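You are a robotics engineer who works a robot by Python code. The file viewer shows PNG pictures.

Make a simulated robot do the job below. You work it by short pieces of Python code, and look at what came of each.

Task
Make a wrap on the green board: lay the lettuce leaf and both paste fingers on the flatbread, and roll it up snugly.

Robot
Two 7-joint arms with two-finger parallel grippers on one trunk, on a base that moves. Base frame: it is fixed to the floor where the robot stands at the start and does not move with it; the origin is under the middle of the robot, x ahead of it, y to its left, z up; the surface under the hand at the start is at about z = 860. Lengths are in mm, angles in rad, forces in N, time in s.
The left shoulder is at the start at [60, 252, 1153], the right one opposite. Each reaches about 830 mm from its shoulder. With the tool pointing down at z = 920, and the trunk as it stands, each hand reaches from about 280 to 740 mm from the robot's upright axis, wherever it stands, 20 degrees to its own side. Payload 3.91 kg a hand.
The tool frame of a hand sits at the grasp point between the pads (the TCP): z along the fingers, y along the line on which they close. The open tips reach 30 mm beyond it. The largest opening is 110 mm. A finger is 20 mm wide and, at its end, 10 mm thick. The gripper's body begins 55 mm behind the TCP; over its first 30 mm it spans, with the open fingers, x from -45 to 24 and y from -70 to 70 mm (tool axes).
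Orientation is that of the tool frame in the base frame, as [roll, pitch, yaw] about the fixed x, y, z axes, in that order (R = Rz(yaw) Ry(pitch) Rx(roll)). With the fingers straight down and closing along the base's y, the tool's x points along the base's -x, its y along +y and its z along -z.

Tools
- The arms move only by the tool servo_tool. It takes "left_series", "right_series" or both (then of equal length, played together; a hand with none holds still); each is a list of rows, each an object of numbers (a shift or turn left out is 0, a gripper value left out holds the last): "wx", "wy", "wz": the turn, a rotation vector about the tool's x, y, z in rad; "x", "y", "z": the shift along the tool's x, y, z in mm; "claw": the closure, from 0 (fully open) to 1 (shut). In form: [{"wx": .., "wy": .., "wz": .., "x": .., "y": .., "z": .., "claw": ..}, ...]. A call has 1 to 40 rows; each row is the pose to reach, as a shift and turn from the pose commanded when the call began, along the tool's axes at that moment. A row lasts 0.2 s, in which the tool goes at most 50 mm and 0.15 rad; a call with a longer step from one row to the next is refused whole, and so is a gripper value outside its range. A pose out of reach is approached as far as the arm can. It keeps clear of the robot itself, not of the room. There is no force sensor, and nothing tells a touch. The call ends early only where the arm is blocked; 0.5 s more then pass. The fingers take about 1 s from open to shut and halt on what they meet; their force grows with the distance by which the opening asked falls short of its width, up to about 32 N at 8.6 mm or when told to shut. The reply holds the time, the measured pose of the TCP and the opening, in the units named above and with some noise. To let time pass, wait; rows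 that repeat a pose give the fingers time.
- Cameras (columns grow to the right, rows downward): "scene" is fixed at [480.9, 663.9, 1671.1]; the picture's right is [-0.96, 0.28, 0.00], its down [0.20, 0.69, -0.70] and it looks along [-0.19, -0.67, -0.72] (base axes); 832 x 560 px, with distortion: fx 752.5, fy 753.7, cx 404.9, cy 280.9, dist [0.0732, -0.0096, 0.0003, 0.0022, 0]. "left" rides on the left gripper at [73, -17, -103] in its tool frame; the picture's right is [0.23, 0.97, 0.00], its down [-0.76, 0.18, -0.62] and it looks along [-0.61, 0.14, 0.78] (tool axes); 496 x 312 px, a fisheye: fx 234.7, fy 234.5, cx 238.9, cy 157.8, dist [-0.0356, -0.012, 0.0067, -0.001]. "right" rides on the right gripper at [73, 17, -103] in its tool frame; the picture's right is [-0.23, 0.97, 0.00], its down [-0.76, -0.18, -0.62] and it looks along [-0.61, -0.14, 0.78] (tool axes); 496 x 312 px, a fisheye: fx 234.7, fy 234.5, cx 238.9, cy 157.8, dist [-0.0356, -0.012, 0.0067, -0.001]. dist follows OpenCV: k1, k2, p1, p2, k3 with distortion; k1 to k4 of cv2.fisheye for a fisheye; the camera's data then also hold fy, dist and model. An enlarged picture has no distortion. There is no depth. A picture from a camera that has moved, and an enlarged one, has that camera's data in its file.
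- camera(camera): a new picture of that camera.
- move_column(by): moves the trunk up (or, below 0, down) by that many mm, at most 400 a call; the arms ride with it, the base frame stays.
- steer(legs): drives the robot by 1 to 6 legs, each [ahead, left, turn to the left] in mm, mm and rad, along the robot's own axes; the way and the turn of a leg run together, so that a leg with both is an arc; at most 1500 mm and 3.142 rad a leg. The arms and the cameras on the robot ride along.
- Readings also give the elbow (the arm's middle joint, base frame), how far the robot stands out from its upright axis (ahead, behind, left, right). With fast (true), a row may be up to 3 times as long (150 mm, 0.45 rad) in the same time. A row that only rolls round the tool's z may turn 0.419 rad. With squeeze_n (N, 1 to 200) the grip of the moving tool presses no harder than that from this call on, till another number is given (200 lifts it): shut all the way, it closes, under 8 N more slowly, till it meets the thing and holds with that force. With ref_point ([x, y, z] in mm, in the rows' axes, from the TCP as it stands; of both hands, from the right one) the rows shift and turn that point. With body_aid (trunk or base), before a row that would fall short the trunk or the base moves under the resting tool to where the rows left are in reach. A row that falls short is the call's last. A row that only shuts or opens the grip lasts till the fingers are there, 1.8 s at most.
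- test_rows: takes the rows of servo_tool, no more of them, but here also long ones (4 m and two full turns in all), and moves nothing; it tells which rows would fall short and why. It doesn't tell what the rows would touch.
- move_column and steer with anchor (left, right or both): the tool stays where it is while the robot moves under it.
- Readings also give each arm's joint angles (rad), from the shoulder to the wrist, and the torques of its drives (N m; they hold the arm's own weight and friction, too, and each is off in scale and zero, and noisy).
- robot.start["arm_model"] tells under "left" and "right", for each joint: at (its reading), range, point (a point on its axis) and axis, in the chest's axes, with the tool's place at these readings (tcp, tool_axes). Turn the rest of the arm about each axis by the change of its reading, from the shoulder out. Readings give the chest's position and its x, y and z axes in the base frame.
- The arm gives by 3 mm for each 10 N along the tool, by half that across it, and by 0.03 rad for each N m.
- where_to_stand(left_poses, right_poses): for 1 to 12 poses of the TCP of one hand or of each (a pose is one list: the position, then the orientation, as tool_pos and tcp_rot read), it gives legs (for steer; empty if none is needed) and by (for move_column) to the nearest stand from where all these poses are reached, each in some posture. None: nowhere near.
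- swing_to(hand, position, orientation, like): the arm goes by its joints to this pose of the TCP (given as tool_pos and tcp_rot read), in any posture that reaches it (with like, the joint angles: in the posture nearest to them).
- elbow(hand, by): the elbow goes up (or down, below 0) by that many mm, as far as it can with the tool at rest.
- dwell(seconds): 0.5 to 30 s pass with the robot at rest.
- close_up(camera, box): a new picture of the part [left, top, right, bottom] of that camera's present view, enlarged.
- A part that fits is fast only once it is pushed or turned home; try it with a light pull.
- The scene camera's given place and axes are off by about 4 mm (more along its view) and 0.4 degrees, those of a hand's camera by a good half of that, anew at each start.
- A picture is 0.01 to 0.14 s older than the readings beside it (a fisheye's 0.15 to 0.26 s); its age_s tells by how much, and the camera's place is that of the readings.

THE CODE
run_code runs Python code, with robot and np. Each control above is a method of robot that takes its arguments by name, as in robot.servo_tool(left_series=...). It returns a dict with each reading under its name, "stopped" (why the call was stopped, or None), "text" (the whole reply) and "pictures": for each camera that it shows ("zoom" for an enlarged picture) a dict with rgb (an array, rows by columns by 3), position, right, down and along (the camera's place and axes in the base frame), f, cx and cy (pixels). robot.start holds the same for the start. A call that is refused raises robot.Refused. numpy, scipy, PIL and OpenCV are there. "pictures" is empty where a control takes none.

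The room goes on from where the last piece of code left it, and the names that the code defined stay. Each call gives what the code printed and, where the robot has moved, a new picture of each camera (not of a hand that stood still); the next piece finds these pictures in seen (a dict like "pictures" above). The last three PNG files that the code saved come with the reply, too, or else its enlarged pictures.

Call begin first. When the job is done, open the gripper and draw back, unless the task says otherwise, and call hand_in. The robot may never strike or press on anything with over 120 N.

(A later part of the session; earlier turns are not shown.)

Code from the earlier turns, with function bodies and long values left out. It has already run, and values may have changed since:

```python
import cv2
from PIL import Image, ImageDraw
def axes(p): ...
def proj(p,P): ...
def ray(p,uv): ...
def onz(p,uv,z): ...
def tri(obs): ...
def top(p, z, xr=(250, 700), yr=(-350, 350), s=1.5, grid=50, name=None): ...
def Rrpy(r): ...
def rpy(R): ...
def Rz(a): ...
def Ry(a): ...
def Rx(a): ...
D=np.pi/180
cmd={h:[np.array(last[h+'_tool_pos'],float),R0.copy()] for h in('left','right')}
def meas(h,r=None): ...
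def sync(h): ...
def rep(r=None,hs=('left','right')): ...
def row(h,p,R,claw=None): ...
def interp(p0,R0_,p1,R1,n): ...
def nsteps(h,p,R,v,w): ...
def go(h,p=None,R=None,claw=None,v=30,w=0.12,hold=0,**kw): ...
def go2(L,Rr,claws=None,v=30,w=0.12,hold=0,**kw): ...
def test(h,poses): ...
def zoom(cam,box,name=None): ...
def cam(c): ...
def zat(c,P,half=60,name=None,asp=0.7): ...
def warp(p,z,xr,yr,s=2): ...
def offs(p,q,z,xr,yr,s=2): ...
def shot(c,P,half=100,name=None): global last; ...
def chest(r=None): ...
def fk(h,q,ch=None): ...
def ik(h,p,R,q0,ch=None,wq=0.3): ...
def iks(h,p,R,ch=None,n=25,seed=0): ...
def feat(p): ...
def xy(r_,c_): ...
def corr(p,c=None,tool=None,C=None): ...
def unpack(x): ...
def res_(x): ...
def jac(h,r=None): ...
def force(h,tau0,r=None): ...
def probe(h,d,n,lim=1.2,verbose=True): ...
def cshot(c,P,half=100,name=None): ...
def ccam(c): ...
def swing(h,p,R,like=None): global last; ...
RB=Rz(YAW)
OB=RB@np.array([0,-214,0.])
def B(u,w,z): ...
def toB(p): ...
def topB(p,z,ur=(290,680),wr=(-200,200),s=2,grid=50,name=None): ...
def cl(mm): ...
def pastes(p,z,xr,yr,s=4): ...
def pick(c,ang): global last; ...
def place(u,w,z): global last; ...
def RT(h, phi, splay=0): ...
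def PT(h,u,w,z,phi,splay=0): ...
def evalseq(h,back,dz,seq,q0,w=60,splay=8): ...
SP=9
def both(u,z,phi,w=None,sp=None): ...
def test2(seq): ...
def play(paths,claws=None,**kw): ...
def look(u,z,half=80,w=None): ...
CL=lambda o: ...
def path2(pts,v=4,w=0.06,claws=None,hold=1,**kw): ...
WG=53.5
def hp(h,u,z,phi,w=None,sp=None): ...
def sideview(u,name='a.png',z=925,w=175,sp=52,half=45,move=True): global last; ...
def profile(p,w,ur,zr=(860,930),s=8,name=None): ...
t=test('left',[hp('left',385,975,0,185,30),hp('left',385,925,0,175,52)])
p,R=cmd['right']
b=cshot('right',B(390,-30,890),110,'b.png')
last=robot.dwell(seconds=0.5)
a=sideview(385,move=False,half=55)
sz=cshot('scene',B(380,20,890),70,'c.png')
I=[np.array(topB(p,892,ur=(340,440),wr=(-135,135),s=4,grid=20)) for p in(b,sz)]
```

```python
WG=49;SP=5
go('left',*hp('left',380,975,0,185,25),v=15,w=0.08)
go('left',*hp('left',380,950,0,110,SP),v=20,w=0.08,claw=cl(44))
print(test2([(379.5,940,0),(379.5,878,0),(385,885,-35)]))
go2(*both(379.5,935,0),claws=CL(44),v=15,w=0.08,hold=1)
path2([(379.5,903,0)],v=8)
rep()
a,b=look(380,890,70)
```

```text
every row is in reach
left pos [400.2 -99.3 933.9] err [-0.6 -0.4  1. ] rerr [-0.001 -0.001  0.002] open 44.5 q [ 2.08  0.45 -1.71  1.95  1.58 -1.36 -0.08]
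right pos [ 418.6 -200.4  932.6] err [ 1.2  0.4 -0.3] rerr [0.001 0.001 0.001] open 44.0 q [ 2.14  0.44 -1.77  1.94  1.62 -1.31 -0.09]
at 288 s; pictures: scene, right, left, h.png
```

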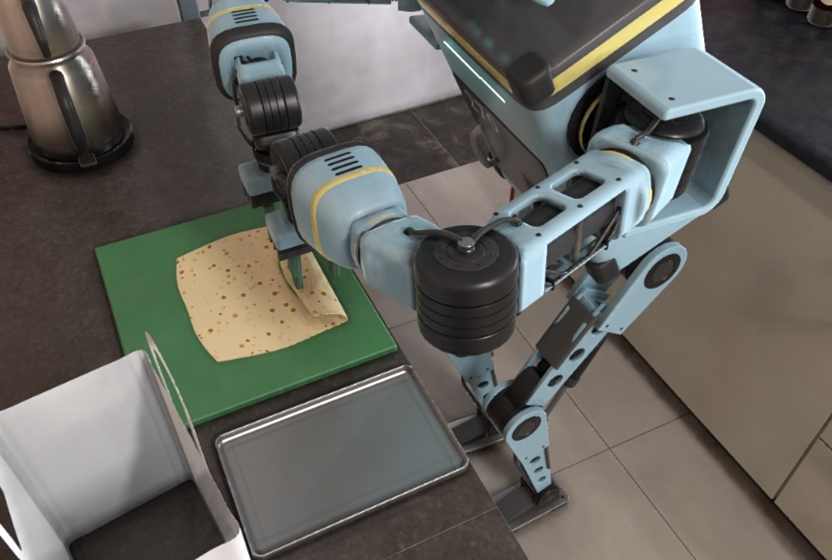

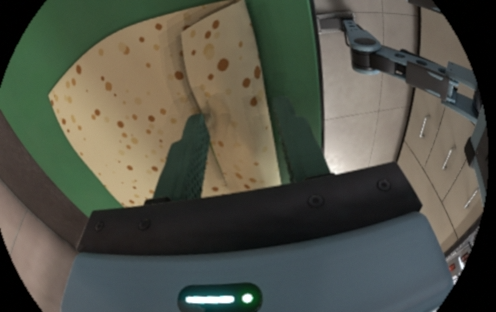

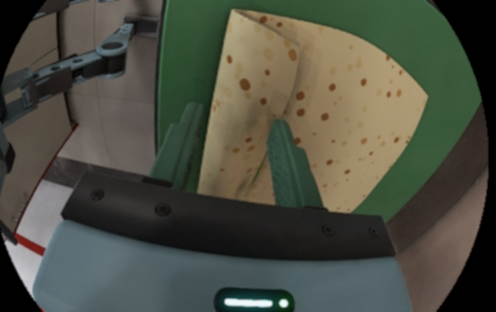

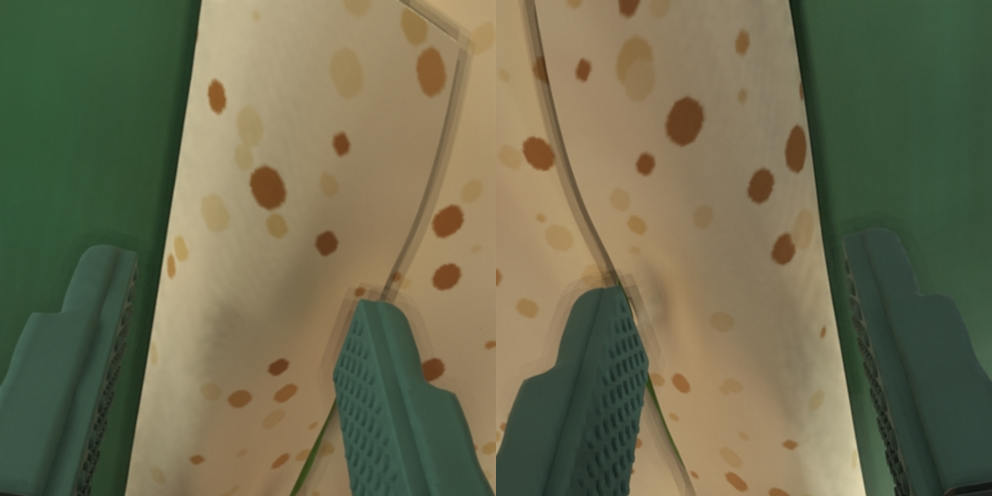

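```python
path2([(378.5,890,0)],v=3,claws=CL(42))
rep()
a,b=look(385,886,70);Image.open('h.png').save('a.png')
path2([(378.5,879,0)],v=2.5)
rep()
a,b=look(385,886,70)
sz=cshot('scene',B(380,50,890),60,'c.png')
```

```text
left pos [400.8 -99.8 919.7] err [ 1.  -0.7 -0.2] rerr [-0.001 -0.001  0.002] open 42.2 q [ 2.06  0.45 -1.72  1.94  1.55 -1.34 -0.08]
right pos [ 417.3 -200.6  920.6] err [0.9 0.4 0.7] rerr [0.001 0.001 0.001] open 41.7 q [ 2.12  0.43 -1.78  1.94  1.59 -1.29 -0.08]
left pos [400.9 -99.9 910.2] err [ 1.1 -0.8  1.3] rerr [-0.001 -0.001  0.002] open 42.2 q [ 2.04  0.45 -1.73  1.94  1.53 -1.33 -0.08]
right pos [ 417.2 -199.8  908.9] err [0.8 1.2 0. ] rerr [0.001 0.001 0.001] open 41.7 q [ 2.1   0.43 -1.8   1.93  1.57 -1.28 -0.08]
at 291 s; pictures: scene, right, left, a.png, h.png, c.png
```

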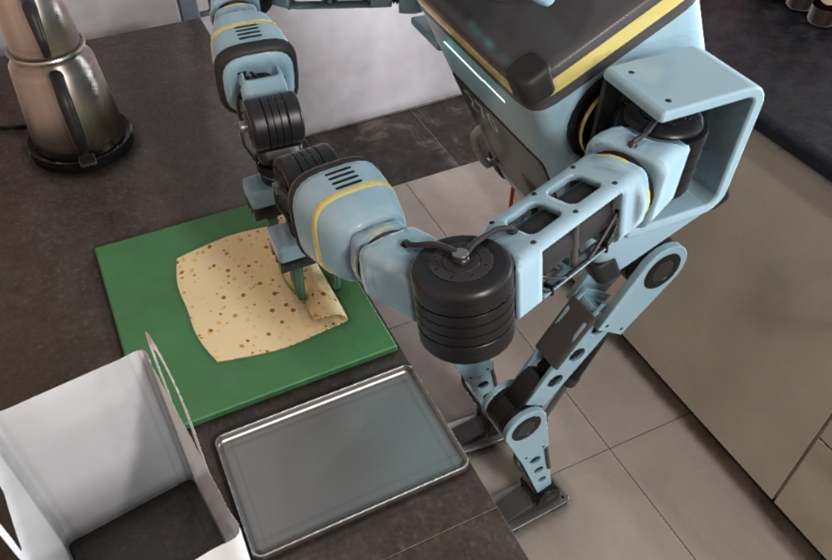

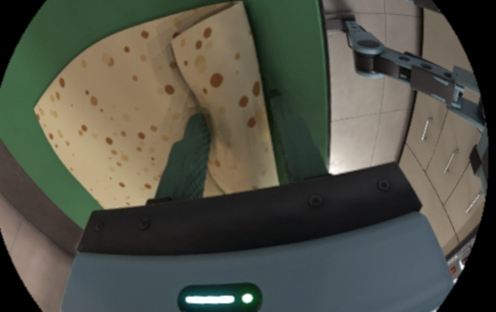

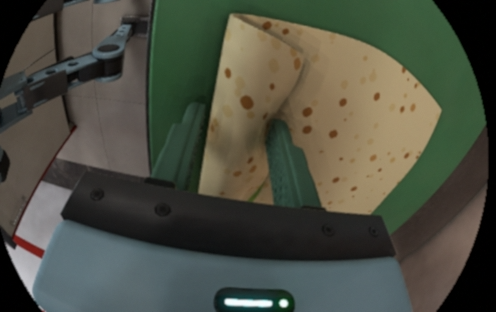

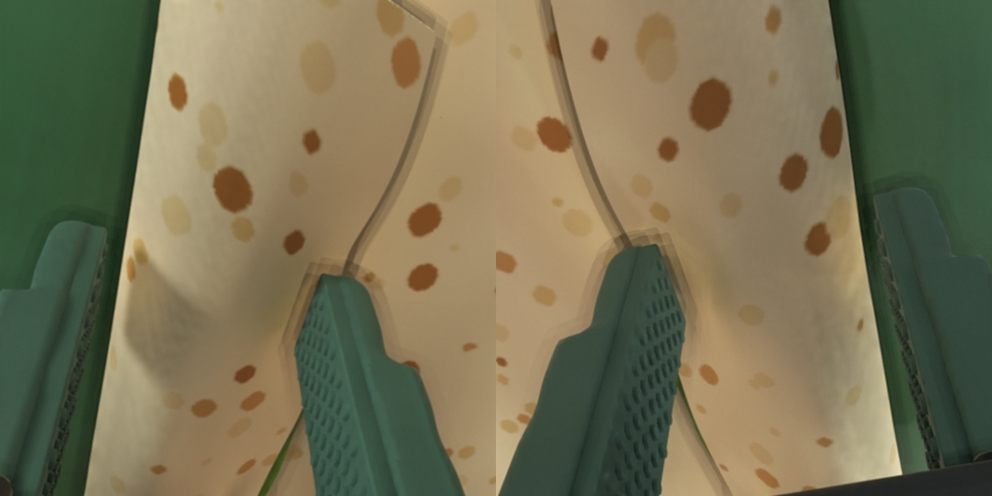

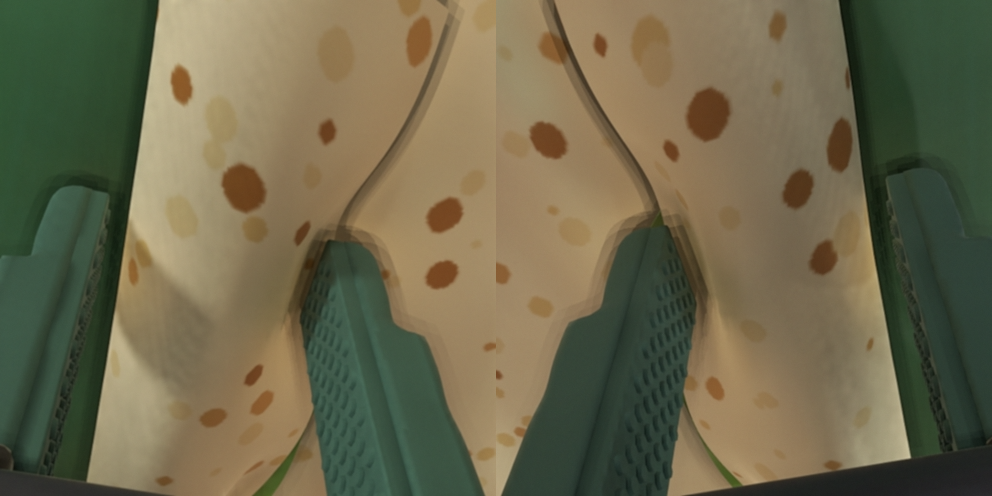

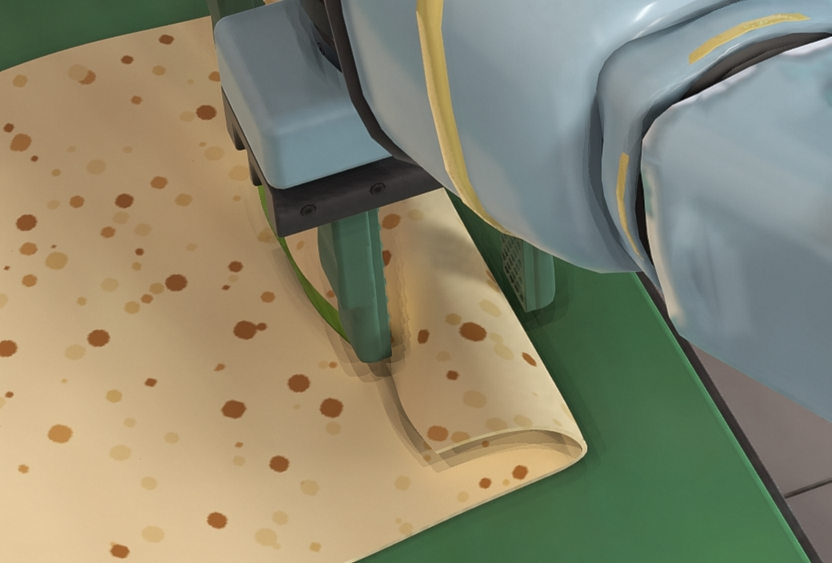

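```python
path2([(378.5,877.3,0)],v=2)
go2(*both(378.5,877.3,0),claws={'left':1.0,'right':1.0},squeeze_n=5,hold=3)
last=robot.dwell(seconds=1.0)
rep()
a,b=look(385,886,90)
sz=cshot('scene',B(380,50,890),60,'c.png')
```

```text
left pos [ 399.9 -101.5  907.2] err [ 0.1 -2.4  0. ] rerr [-0.    -0.003  0.002] open 30.6 q [ 2.04  0.45 -1.74  1.94  1.53 -1.33 -0.08]
right pos [ 417.1 -200.1  908.2] err [0.7 0.9 1. ] rerr [ 0.001  0.004 -0.   ] open 30.6 q [ 2.1   0.43 -1.81  1.93  1.58 -1.26 -0.08]
at 294 s; pictures: scene, right, left, h.png, c.png
```

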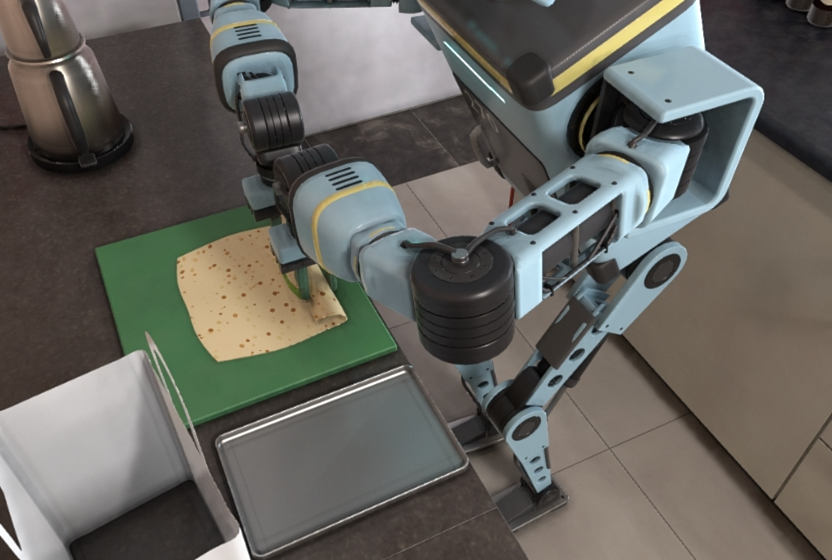

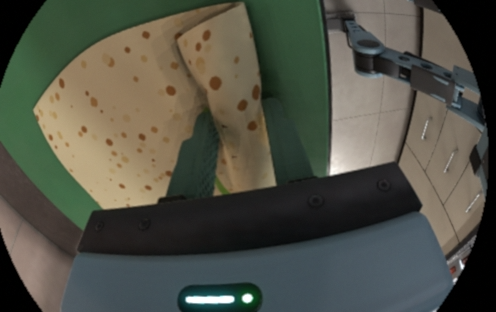

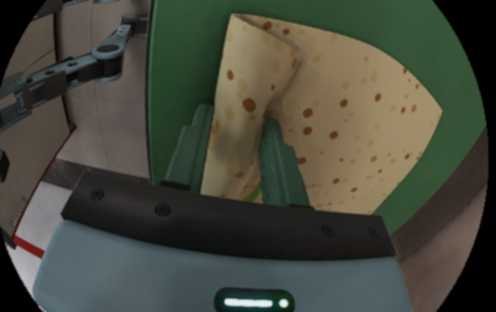

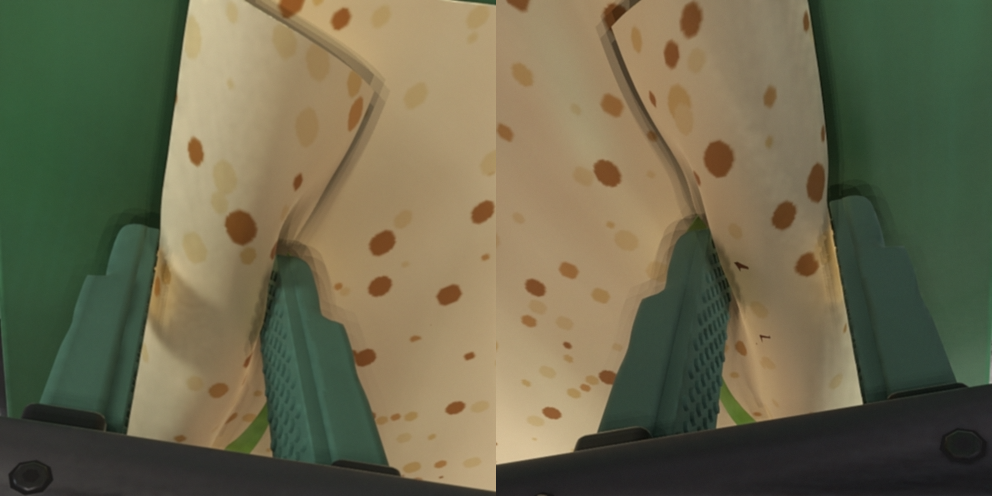

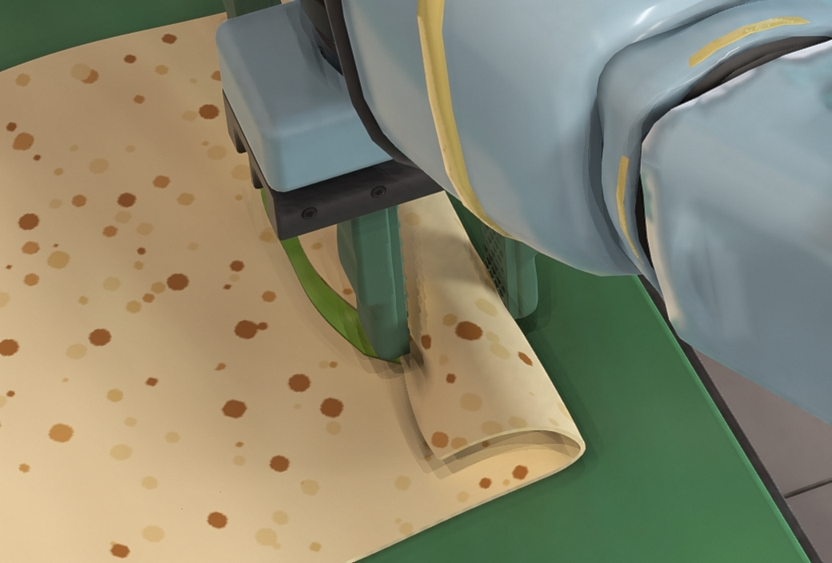

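```python
def cen(uc,zc,phi,e): return (uc+e*np.sin(phi*D),zc-e*np.cos(phi*D),phi)
E=7.7
path2([cen(380,893,-8,E),cen(384,900,-28,E)],v=3,w=0.05)
rep()
a,b=look(388,892,90)
sz=cshot('scene',B(385,30,890),70,'c.png')
```

```text
left pos [415.4 -97.3 919.3] err [-0.1 -0.8 -0.3] rerr [-0.001 -0.004  0.001] open 29.6 q [ 1.96  0.35 -1.65  1.51  1.99 -1.58 -0.41]
right pos [ 432.4 -197.7  918.8] err [ 0.2  0.7 -0.8] rerr [-0.001  0.    -0.002] open 30.6 q [ 2.    0.33 -1.72  1.49  2.05 -1.54 -0.43]
at 297 s; pictures: scene, right, left, h.png, c.png
```

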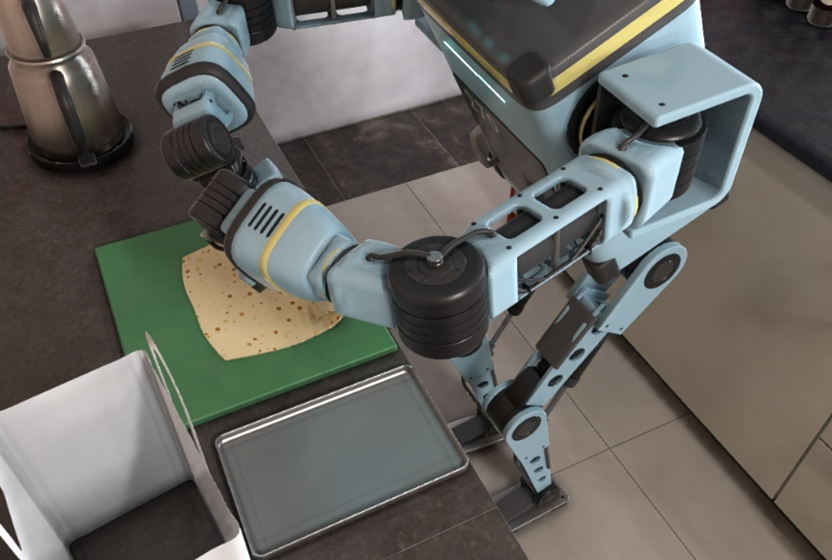

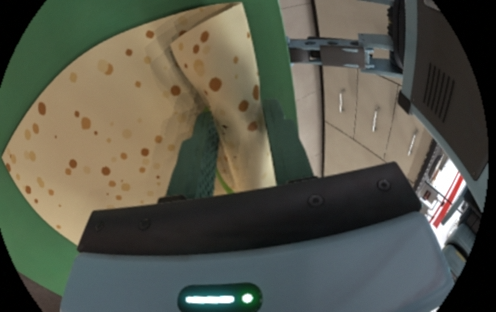

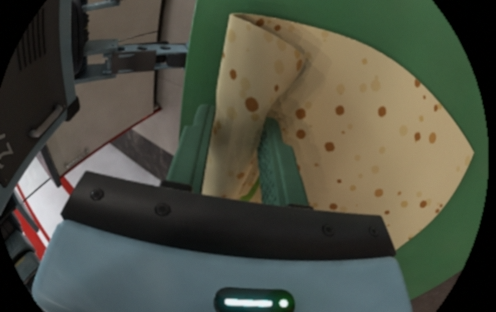

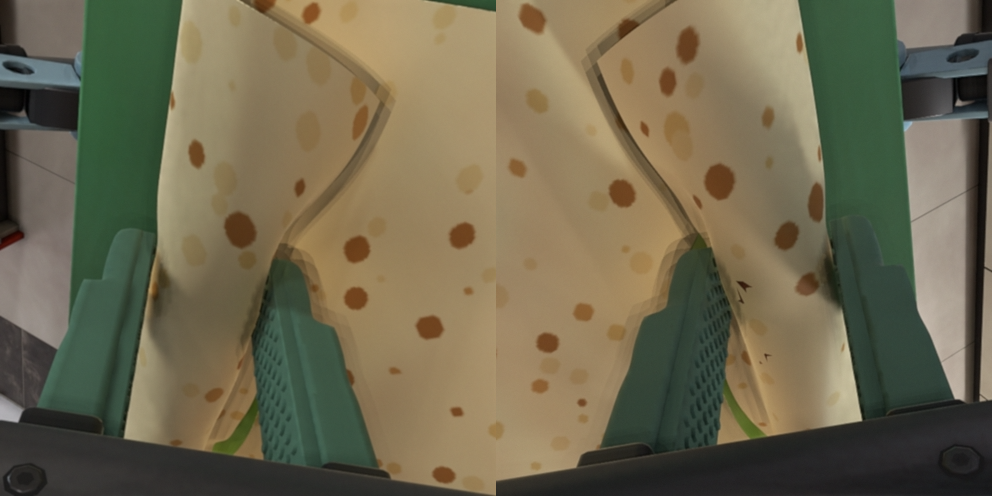

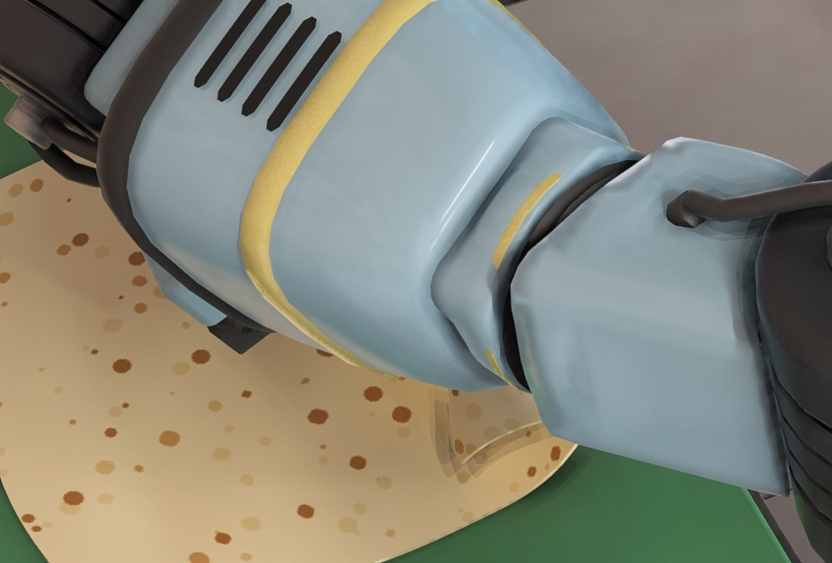

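```python
path2([cen(376,894,-24,E),cen(369.5,888.3,-13,E)],v=2.5,w=0.05)
rep()
a,b=look(375,886,90);Image.open('h.png').save('a.png')
go2(*both(*cen(369.5,888.3,-13,E)),claws=CL(36),hold=2)
last=robot.dwell(seconds=0.5)
path2([cen(369.5,887,-8,5),cen(369.5,886.5,8,4),cen(369.5,886.5,24,3.5)],v=3,w=0.06)
rep()
a,b=look(375,886,90)
sz=cshot('scene',B(375,30,890),70,'c.png')
```

```text
left pos [ 394.5 -100.1  909.5] err [-1.3 -0.4 -0.4] rerr [-0.004 -0.006  0.003] open 30.2 q [ 2.01  0.43 -1.7   1.8   1.77 -1.4  -0.22]
right pos [ 413.8 -200.7  910.8] err [1.3 0.9 0.9] rerr [0.003 0.003 0.   ] open 30.6 q [ 2.08  0.41 -1.78  1.78  1.83 -1.34 -0.24]
left pos [ 381.2 -103.5  912.1] err [ 0.9 -1.2  1.5] rerr [-0.004 -0.005  0.001] open 35.8 q [ 2.08  0.44 -1.85  2.25  1.01 -1.38  0.33]
right pos [ 398.1 -203.3  911.8] err [1.1 0.8 1.2] rerr [ 0.005  0.004 -0.001] open 35.5 q [ 2.17  0.4  -1.93  2.24  1.05 -1.3   0.37]
at 304 s; pictures: scene, right, left, a.png, h.png, c.png
```

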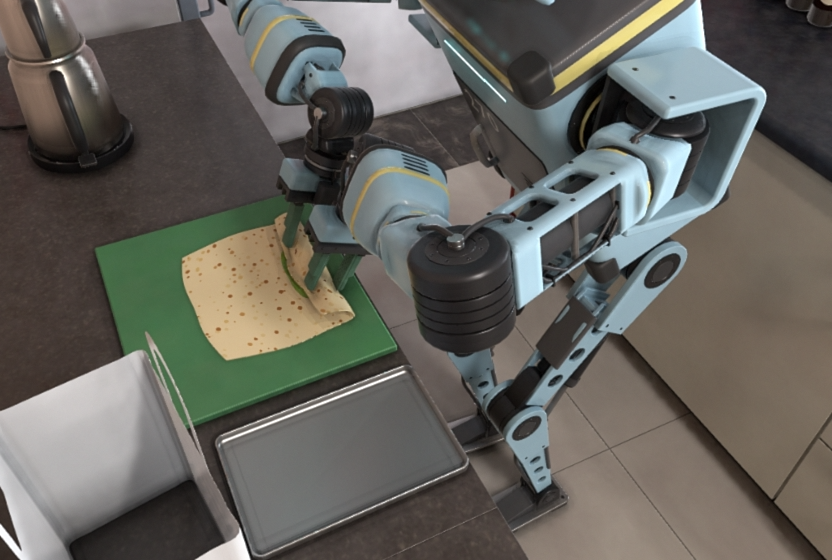

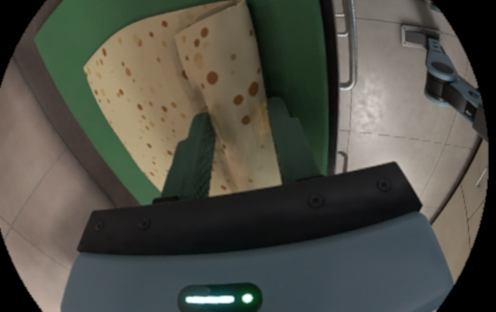

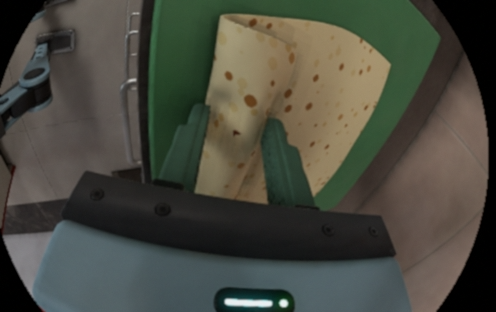

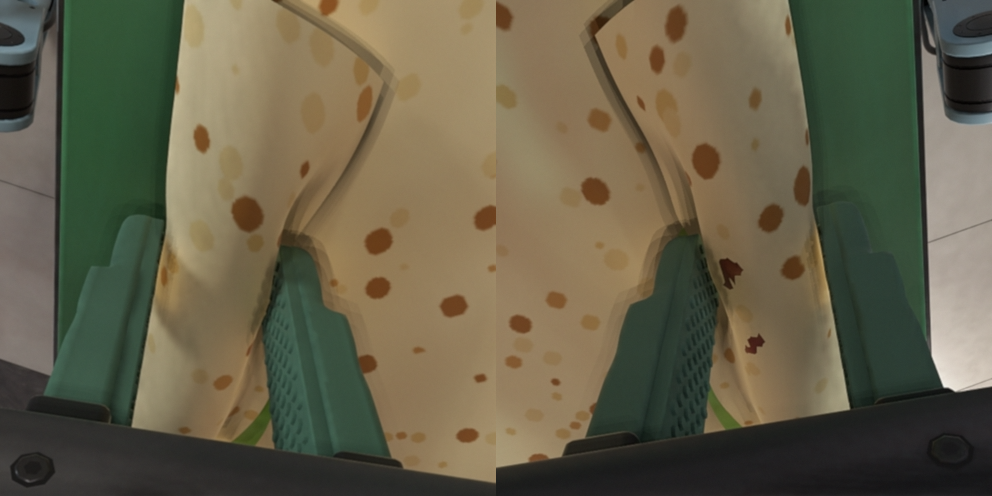

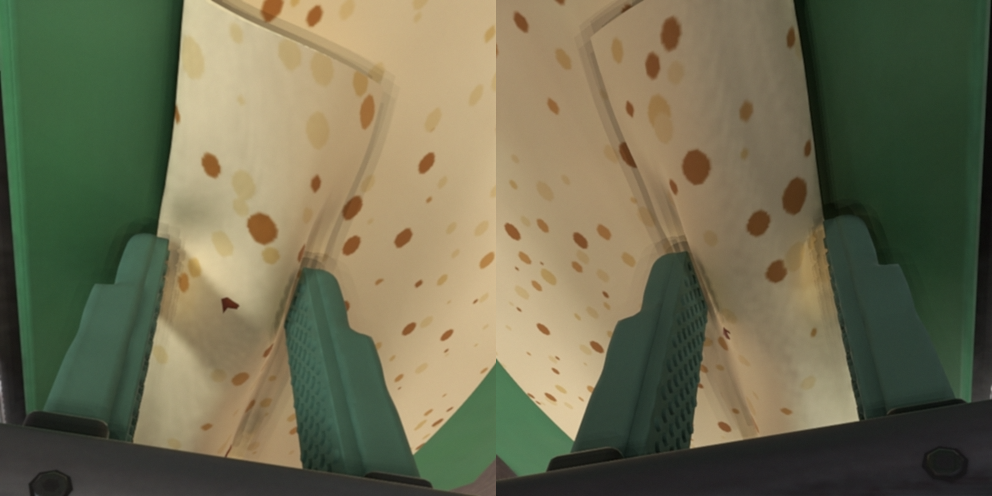

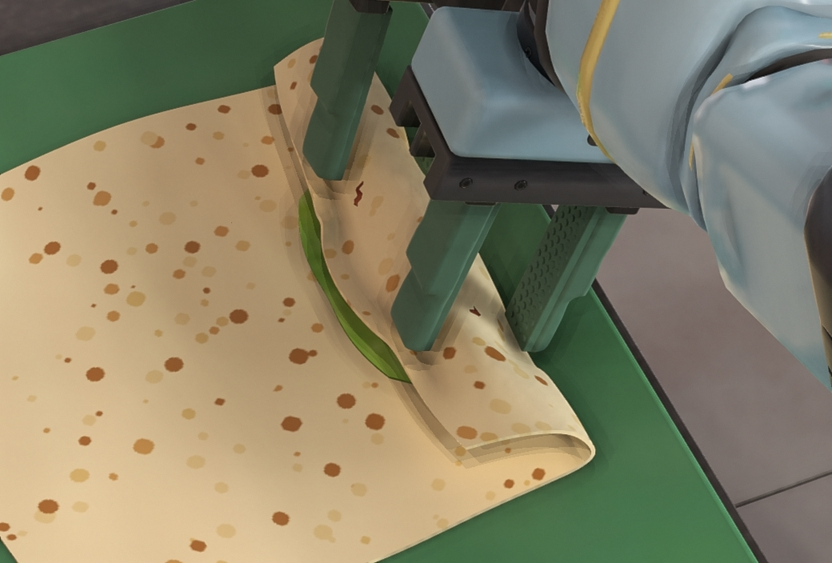

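```python
GR={'left':1.0,'right':1.0}
path2([cen(369.5,886,24,4)],v=2)
go2(*both(*cen(369.5,886,24,4)),claws=GR,squeeze_n=5,hold=3)
last=robot.dwell(seconds=1.0)
rep()
a,b=look(375,886,90);Image.open('h.png').save('a.png')
path2([cen(373,888,5,4),cen(377,890,-15,4),cen(378.5,891,-24,4)],v=2.5,w=0.05)
rep()
a,b=look(380,886,90)
```

```text
left pos [ 381.6 -104.   912. ] err [ 1.1 -1.8  2.4] rerr [ 0.001 -0.009  0.002] open 31.2 q [ 2.08  0.43 -1.85  2.25  1.01 -1.38  0.33]
right pos [ 396.8 -203.4  910.6] err [-0.4  0.7  1. ] rerr [0.005 0.004 0.001] open 28.7 q [ 2.16  0.4  -1.93  2.24  1.04 -1.29  0.36]
left pos [409.1 -98.  913.7] err [-1.1 -0.6 -0.9] rerr [-0.004 -0.002  0.001] open 28.0 q [ 1.97  0.38 -1.68  1.59  1.94 -1.51 -0.37]
right pos [ 428.1 -199.4  916.3] err [ 1.3 -0.1  1.7] rerr [ 0.001  0.008 -0.002] open 27.7 q [ 2.03  0.35 -1.75  1.57  2.01 -1.47 -0.4 ]
at 311 s; pictures: scene, right, left, a.png, h.png
```

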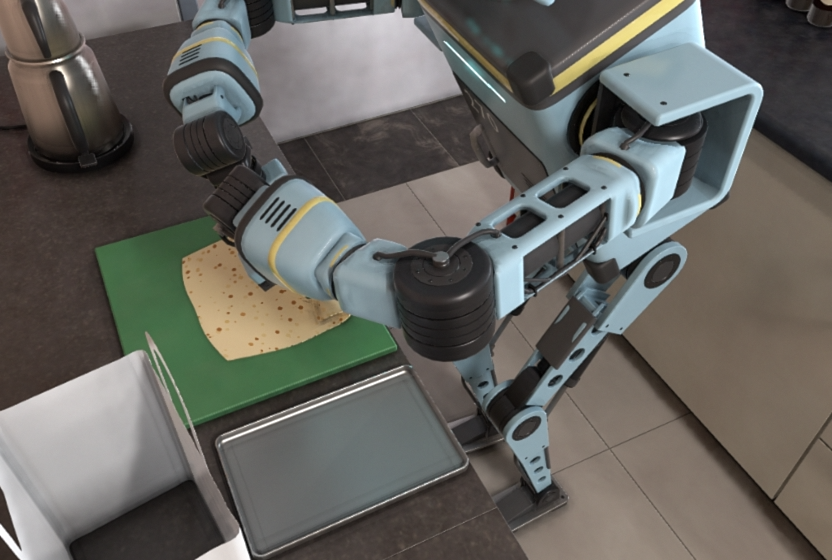

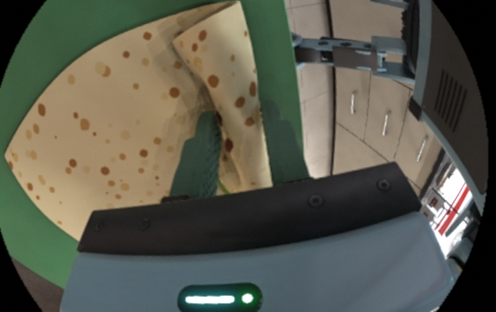

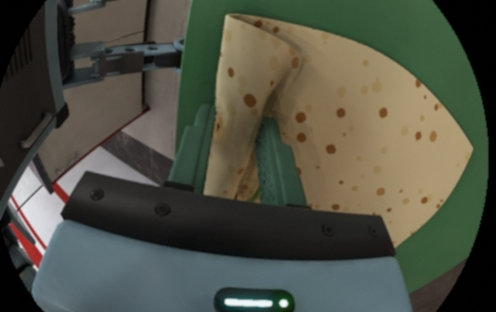

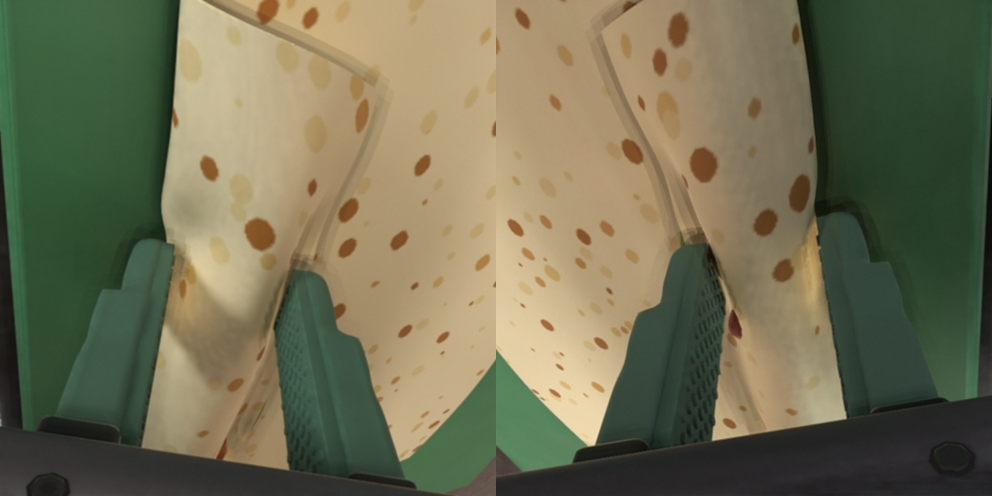

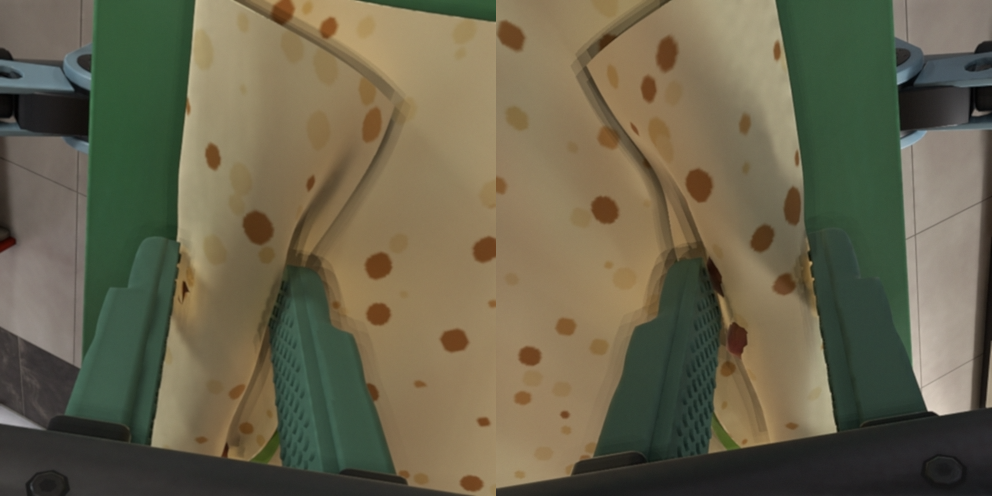

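```python
a1=cshot('left',B(390,70,880),35);b1=cshot('right',B(390,-70,880),35)
a2=cshot('left',B(392,10,880),35);b2=cshot('right',B(392,-10,880),35)
Image.fromarray(np.vstack([np.hstack([a1['rgb'],b1['rgb']]),np.hstack([a2['rgb'],b2['rgb']])])).save('h.png')
sz=cshot('scene',B(385,90,885),40,'c.png')
```

```text
at 311 s; pictures: h.png, c.png
```

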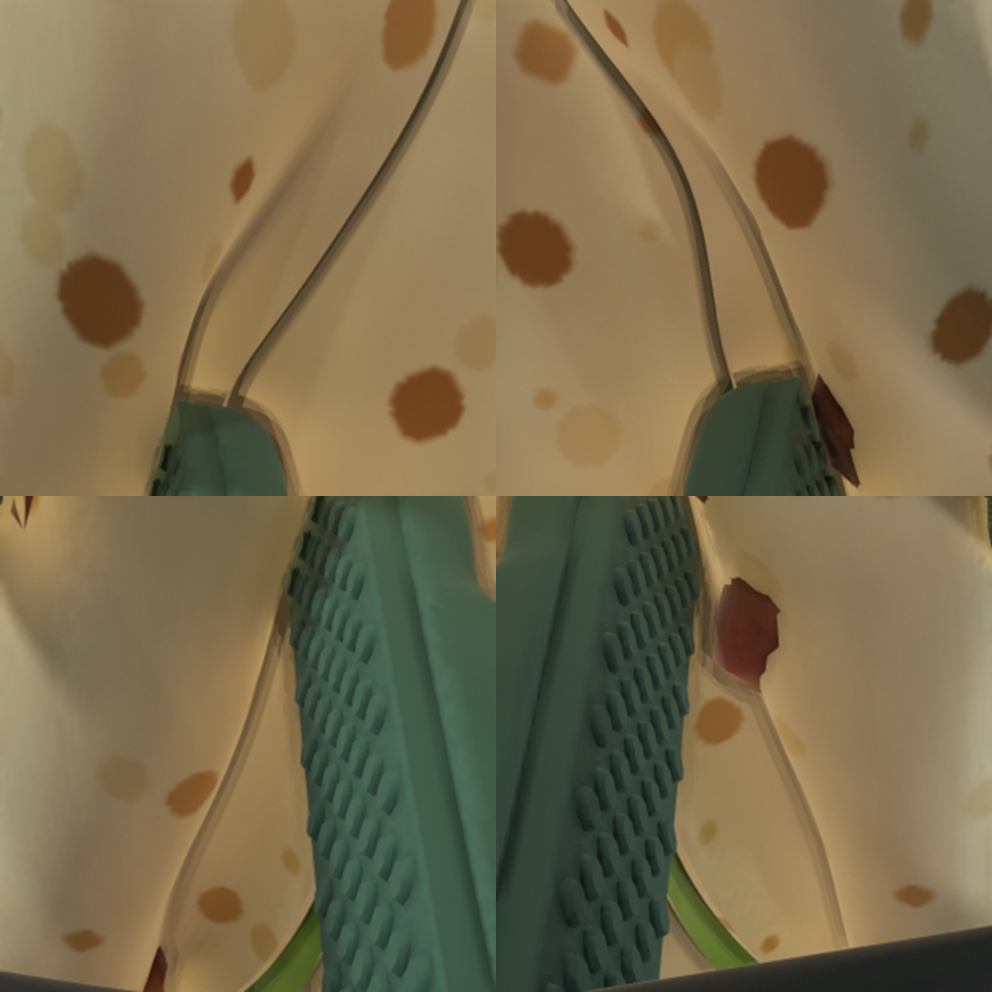

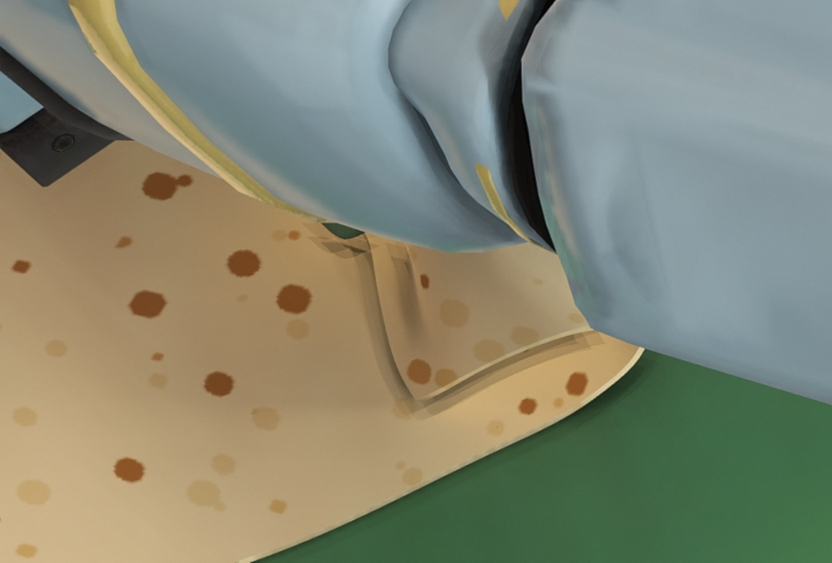

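```python
path2([cen(380,898,-24,4),cen(383,907,-26,4)],v=2.5,w=0.05)
rep()
a,b=look(385,895,80);Image.open('h.png').save('a.png')
path2([cen(388,907,-48,4)],v=3,w=0.05)
rep()
a,b=look(388,895,80)
```

```text
left pos [415.9 -97.7 930.5] err [ 0.5 -1.2  0.2] rerr [0.003 0.003 0.003] open 5.4 q [ 1.98  0.36 -1.65  1.54  1.99 -1.57 -0.39]
right pos [ 433.7 -198.5  930.4] err [ 1.6 -0.1  0.1] rerr [ 0.001  0.004 -0.002] open 4.5 q [ 2.04  0.34 -1.73  1.52  2.05 -1.52 -0.42]
left pos [430.  -96.8 924.6] err [ 1.9 -2.4  0.3] rerr [-0.004 -0.001 -0.001] open 0.0 q [ 1.9   0.21 -1.65  1.12  2.23 -1.85 -0.56]
right pos [ 445.6 -194.9  924.2] err [ 0.8  1.4 -0.1] rerr [ 0.007 -0.     0.004] open 0.0 q [ 1.93  0.2  -1.71  1.11  2.28 -1.82 -0.59]
at 316 s; pictures: scene, right, left, a.png, h.png
```

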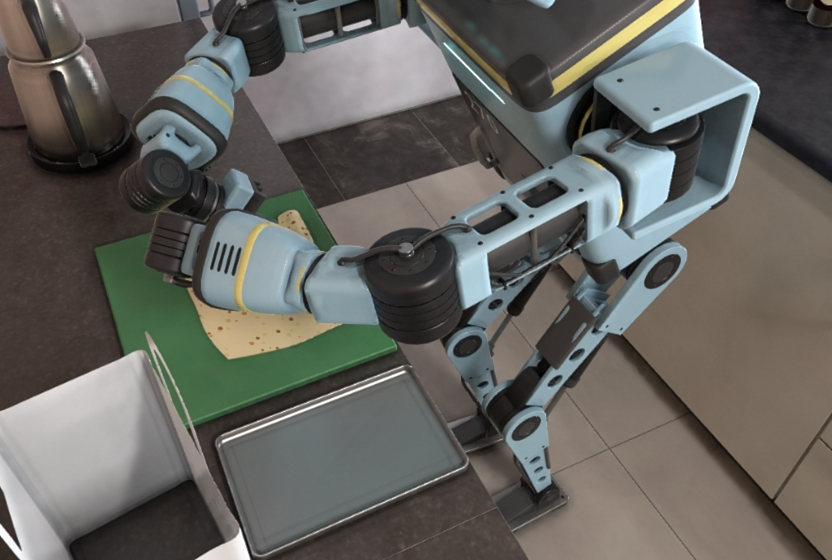

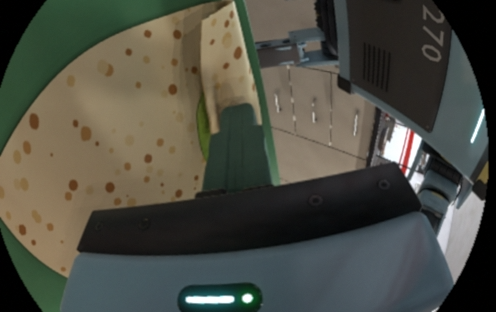

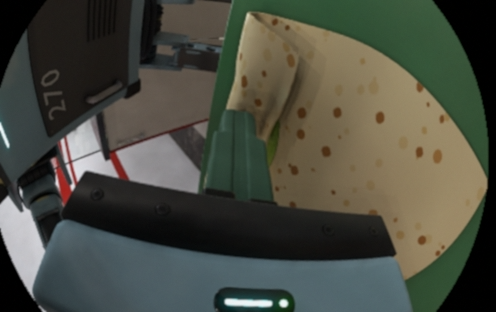

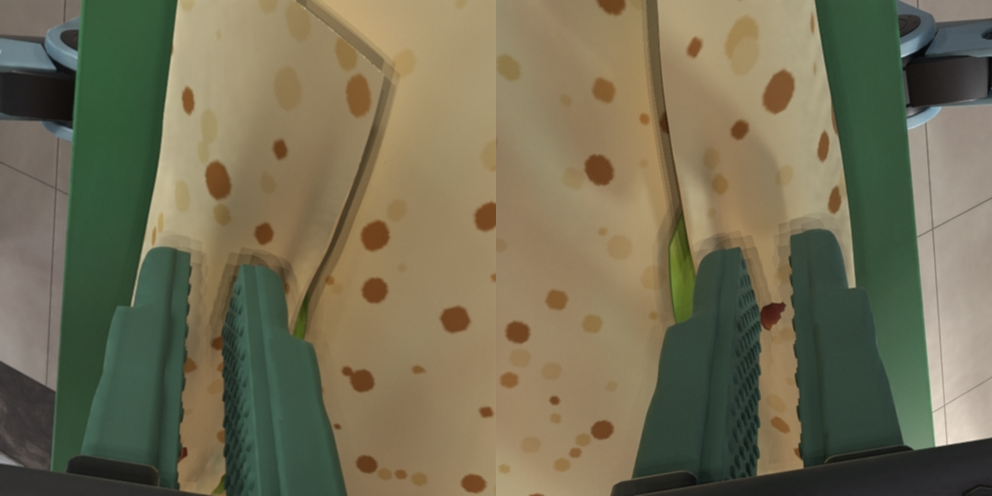

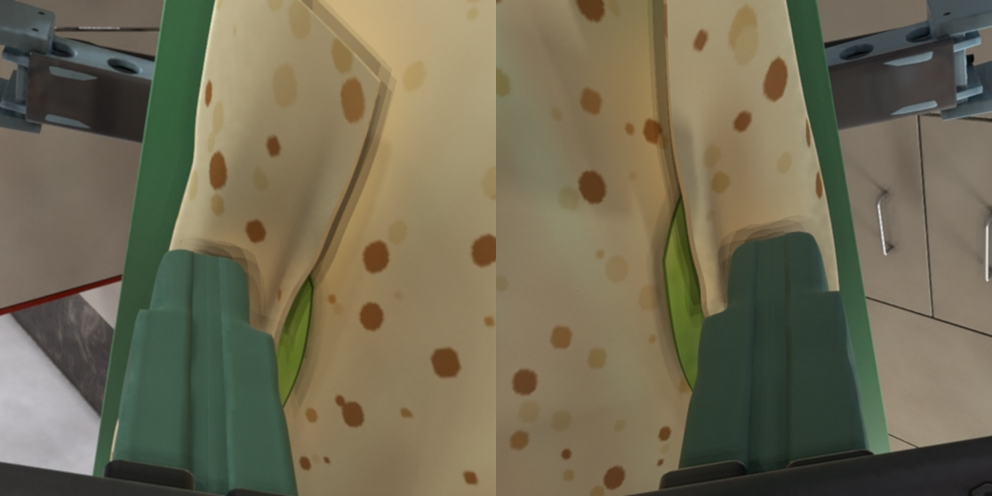

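```python
path2([(395,935,-35),(385,965,0)],v=12,w=0.09,claws={'left':0,'right':0},squeeze_n=200)
def survey(u,ur=None,side=True):
    global last
    ur=ur or (u-50,u+60)
    go2(hp('left',u,975,0,185,30),hp('right',u+8,970,0,35,0),claws={'left':0,'right':0},v=20,w=0.1,squeeze_n=200)
    go('left',*hp('left',u,918,0,178,55),v=15,w=0.08,hold=1)
    last=robot.dwell(seconds=0.5)
    b=cshot('right',B(u+5,-20,890),110)
    go('right',*hp('right',u+8,1000,0,140,0),v=20,w=0.08)
    last=robot.dwell(seconds=0.5)
    a=cshot('left',B(u+10,100,890),55)
    profile(a,118,ur,zr=(860,935),name='t1.png')
    sz=cshot('scene',B(u+10,10,890),75,'c.png')
    I=[np.array(topB(p,890,ur=ur,wr=(-135,135),s=4,grid=20)) for p in(b,sz)]
    Image.fromarray(np.vstack(I)).save('t2.png')
    return a,b,sz
a,b,sz=survey(375)
```

```text
at 325 s; pictures: scene, right, left, t1.png, c.png, t2.png
```

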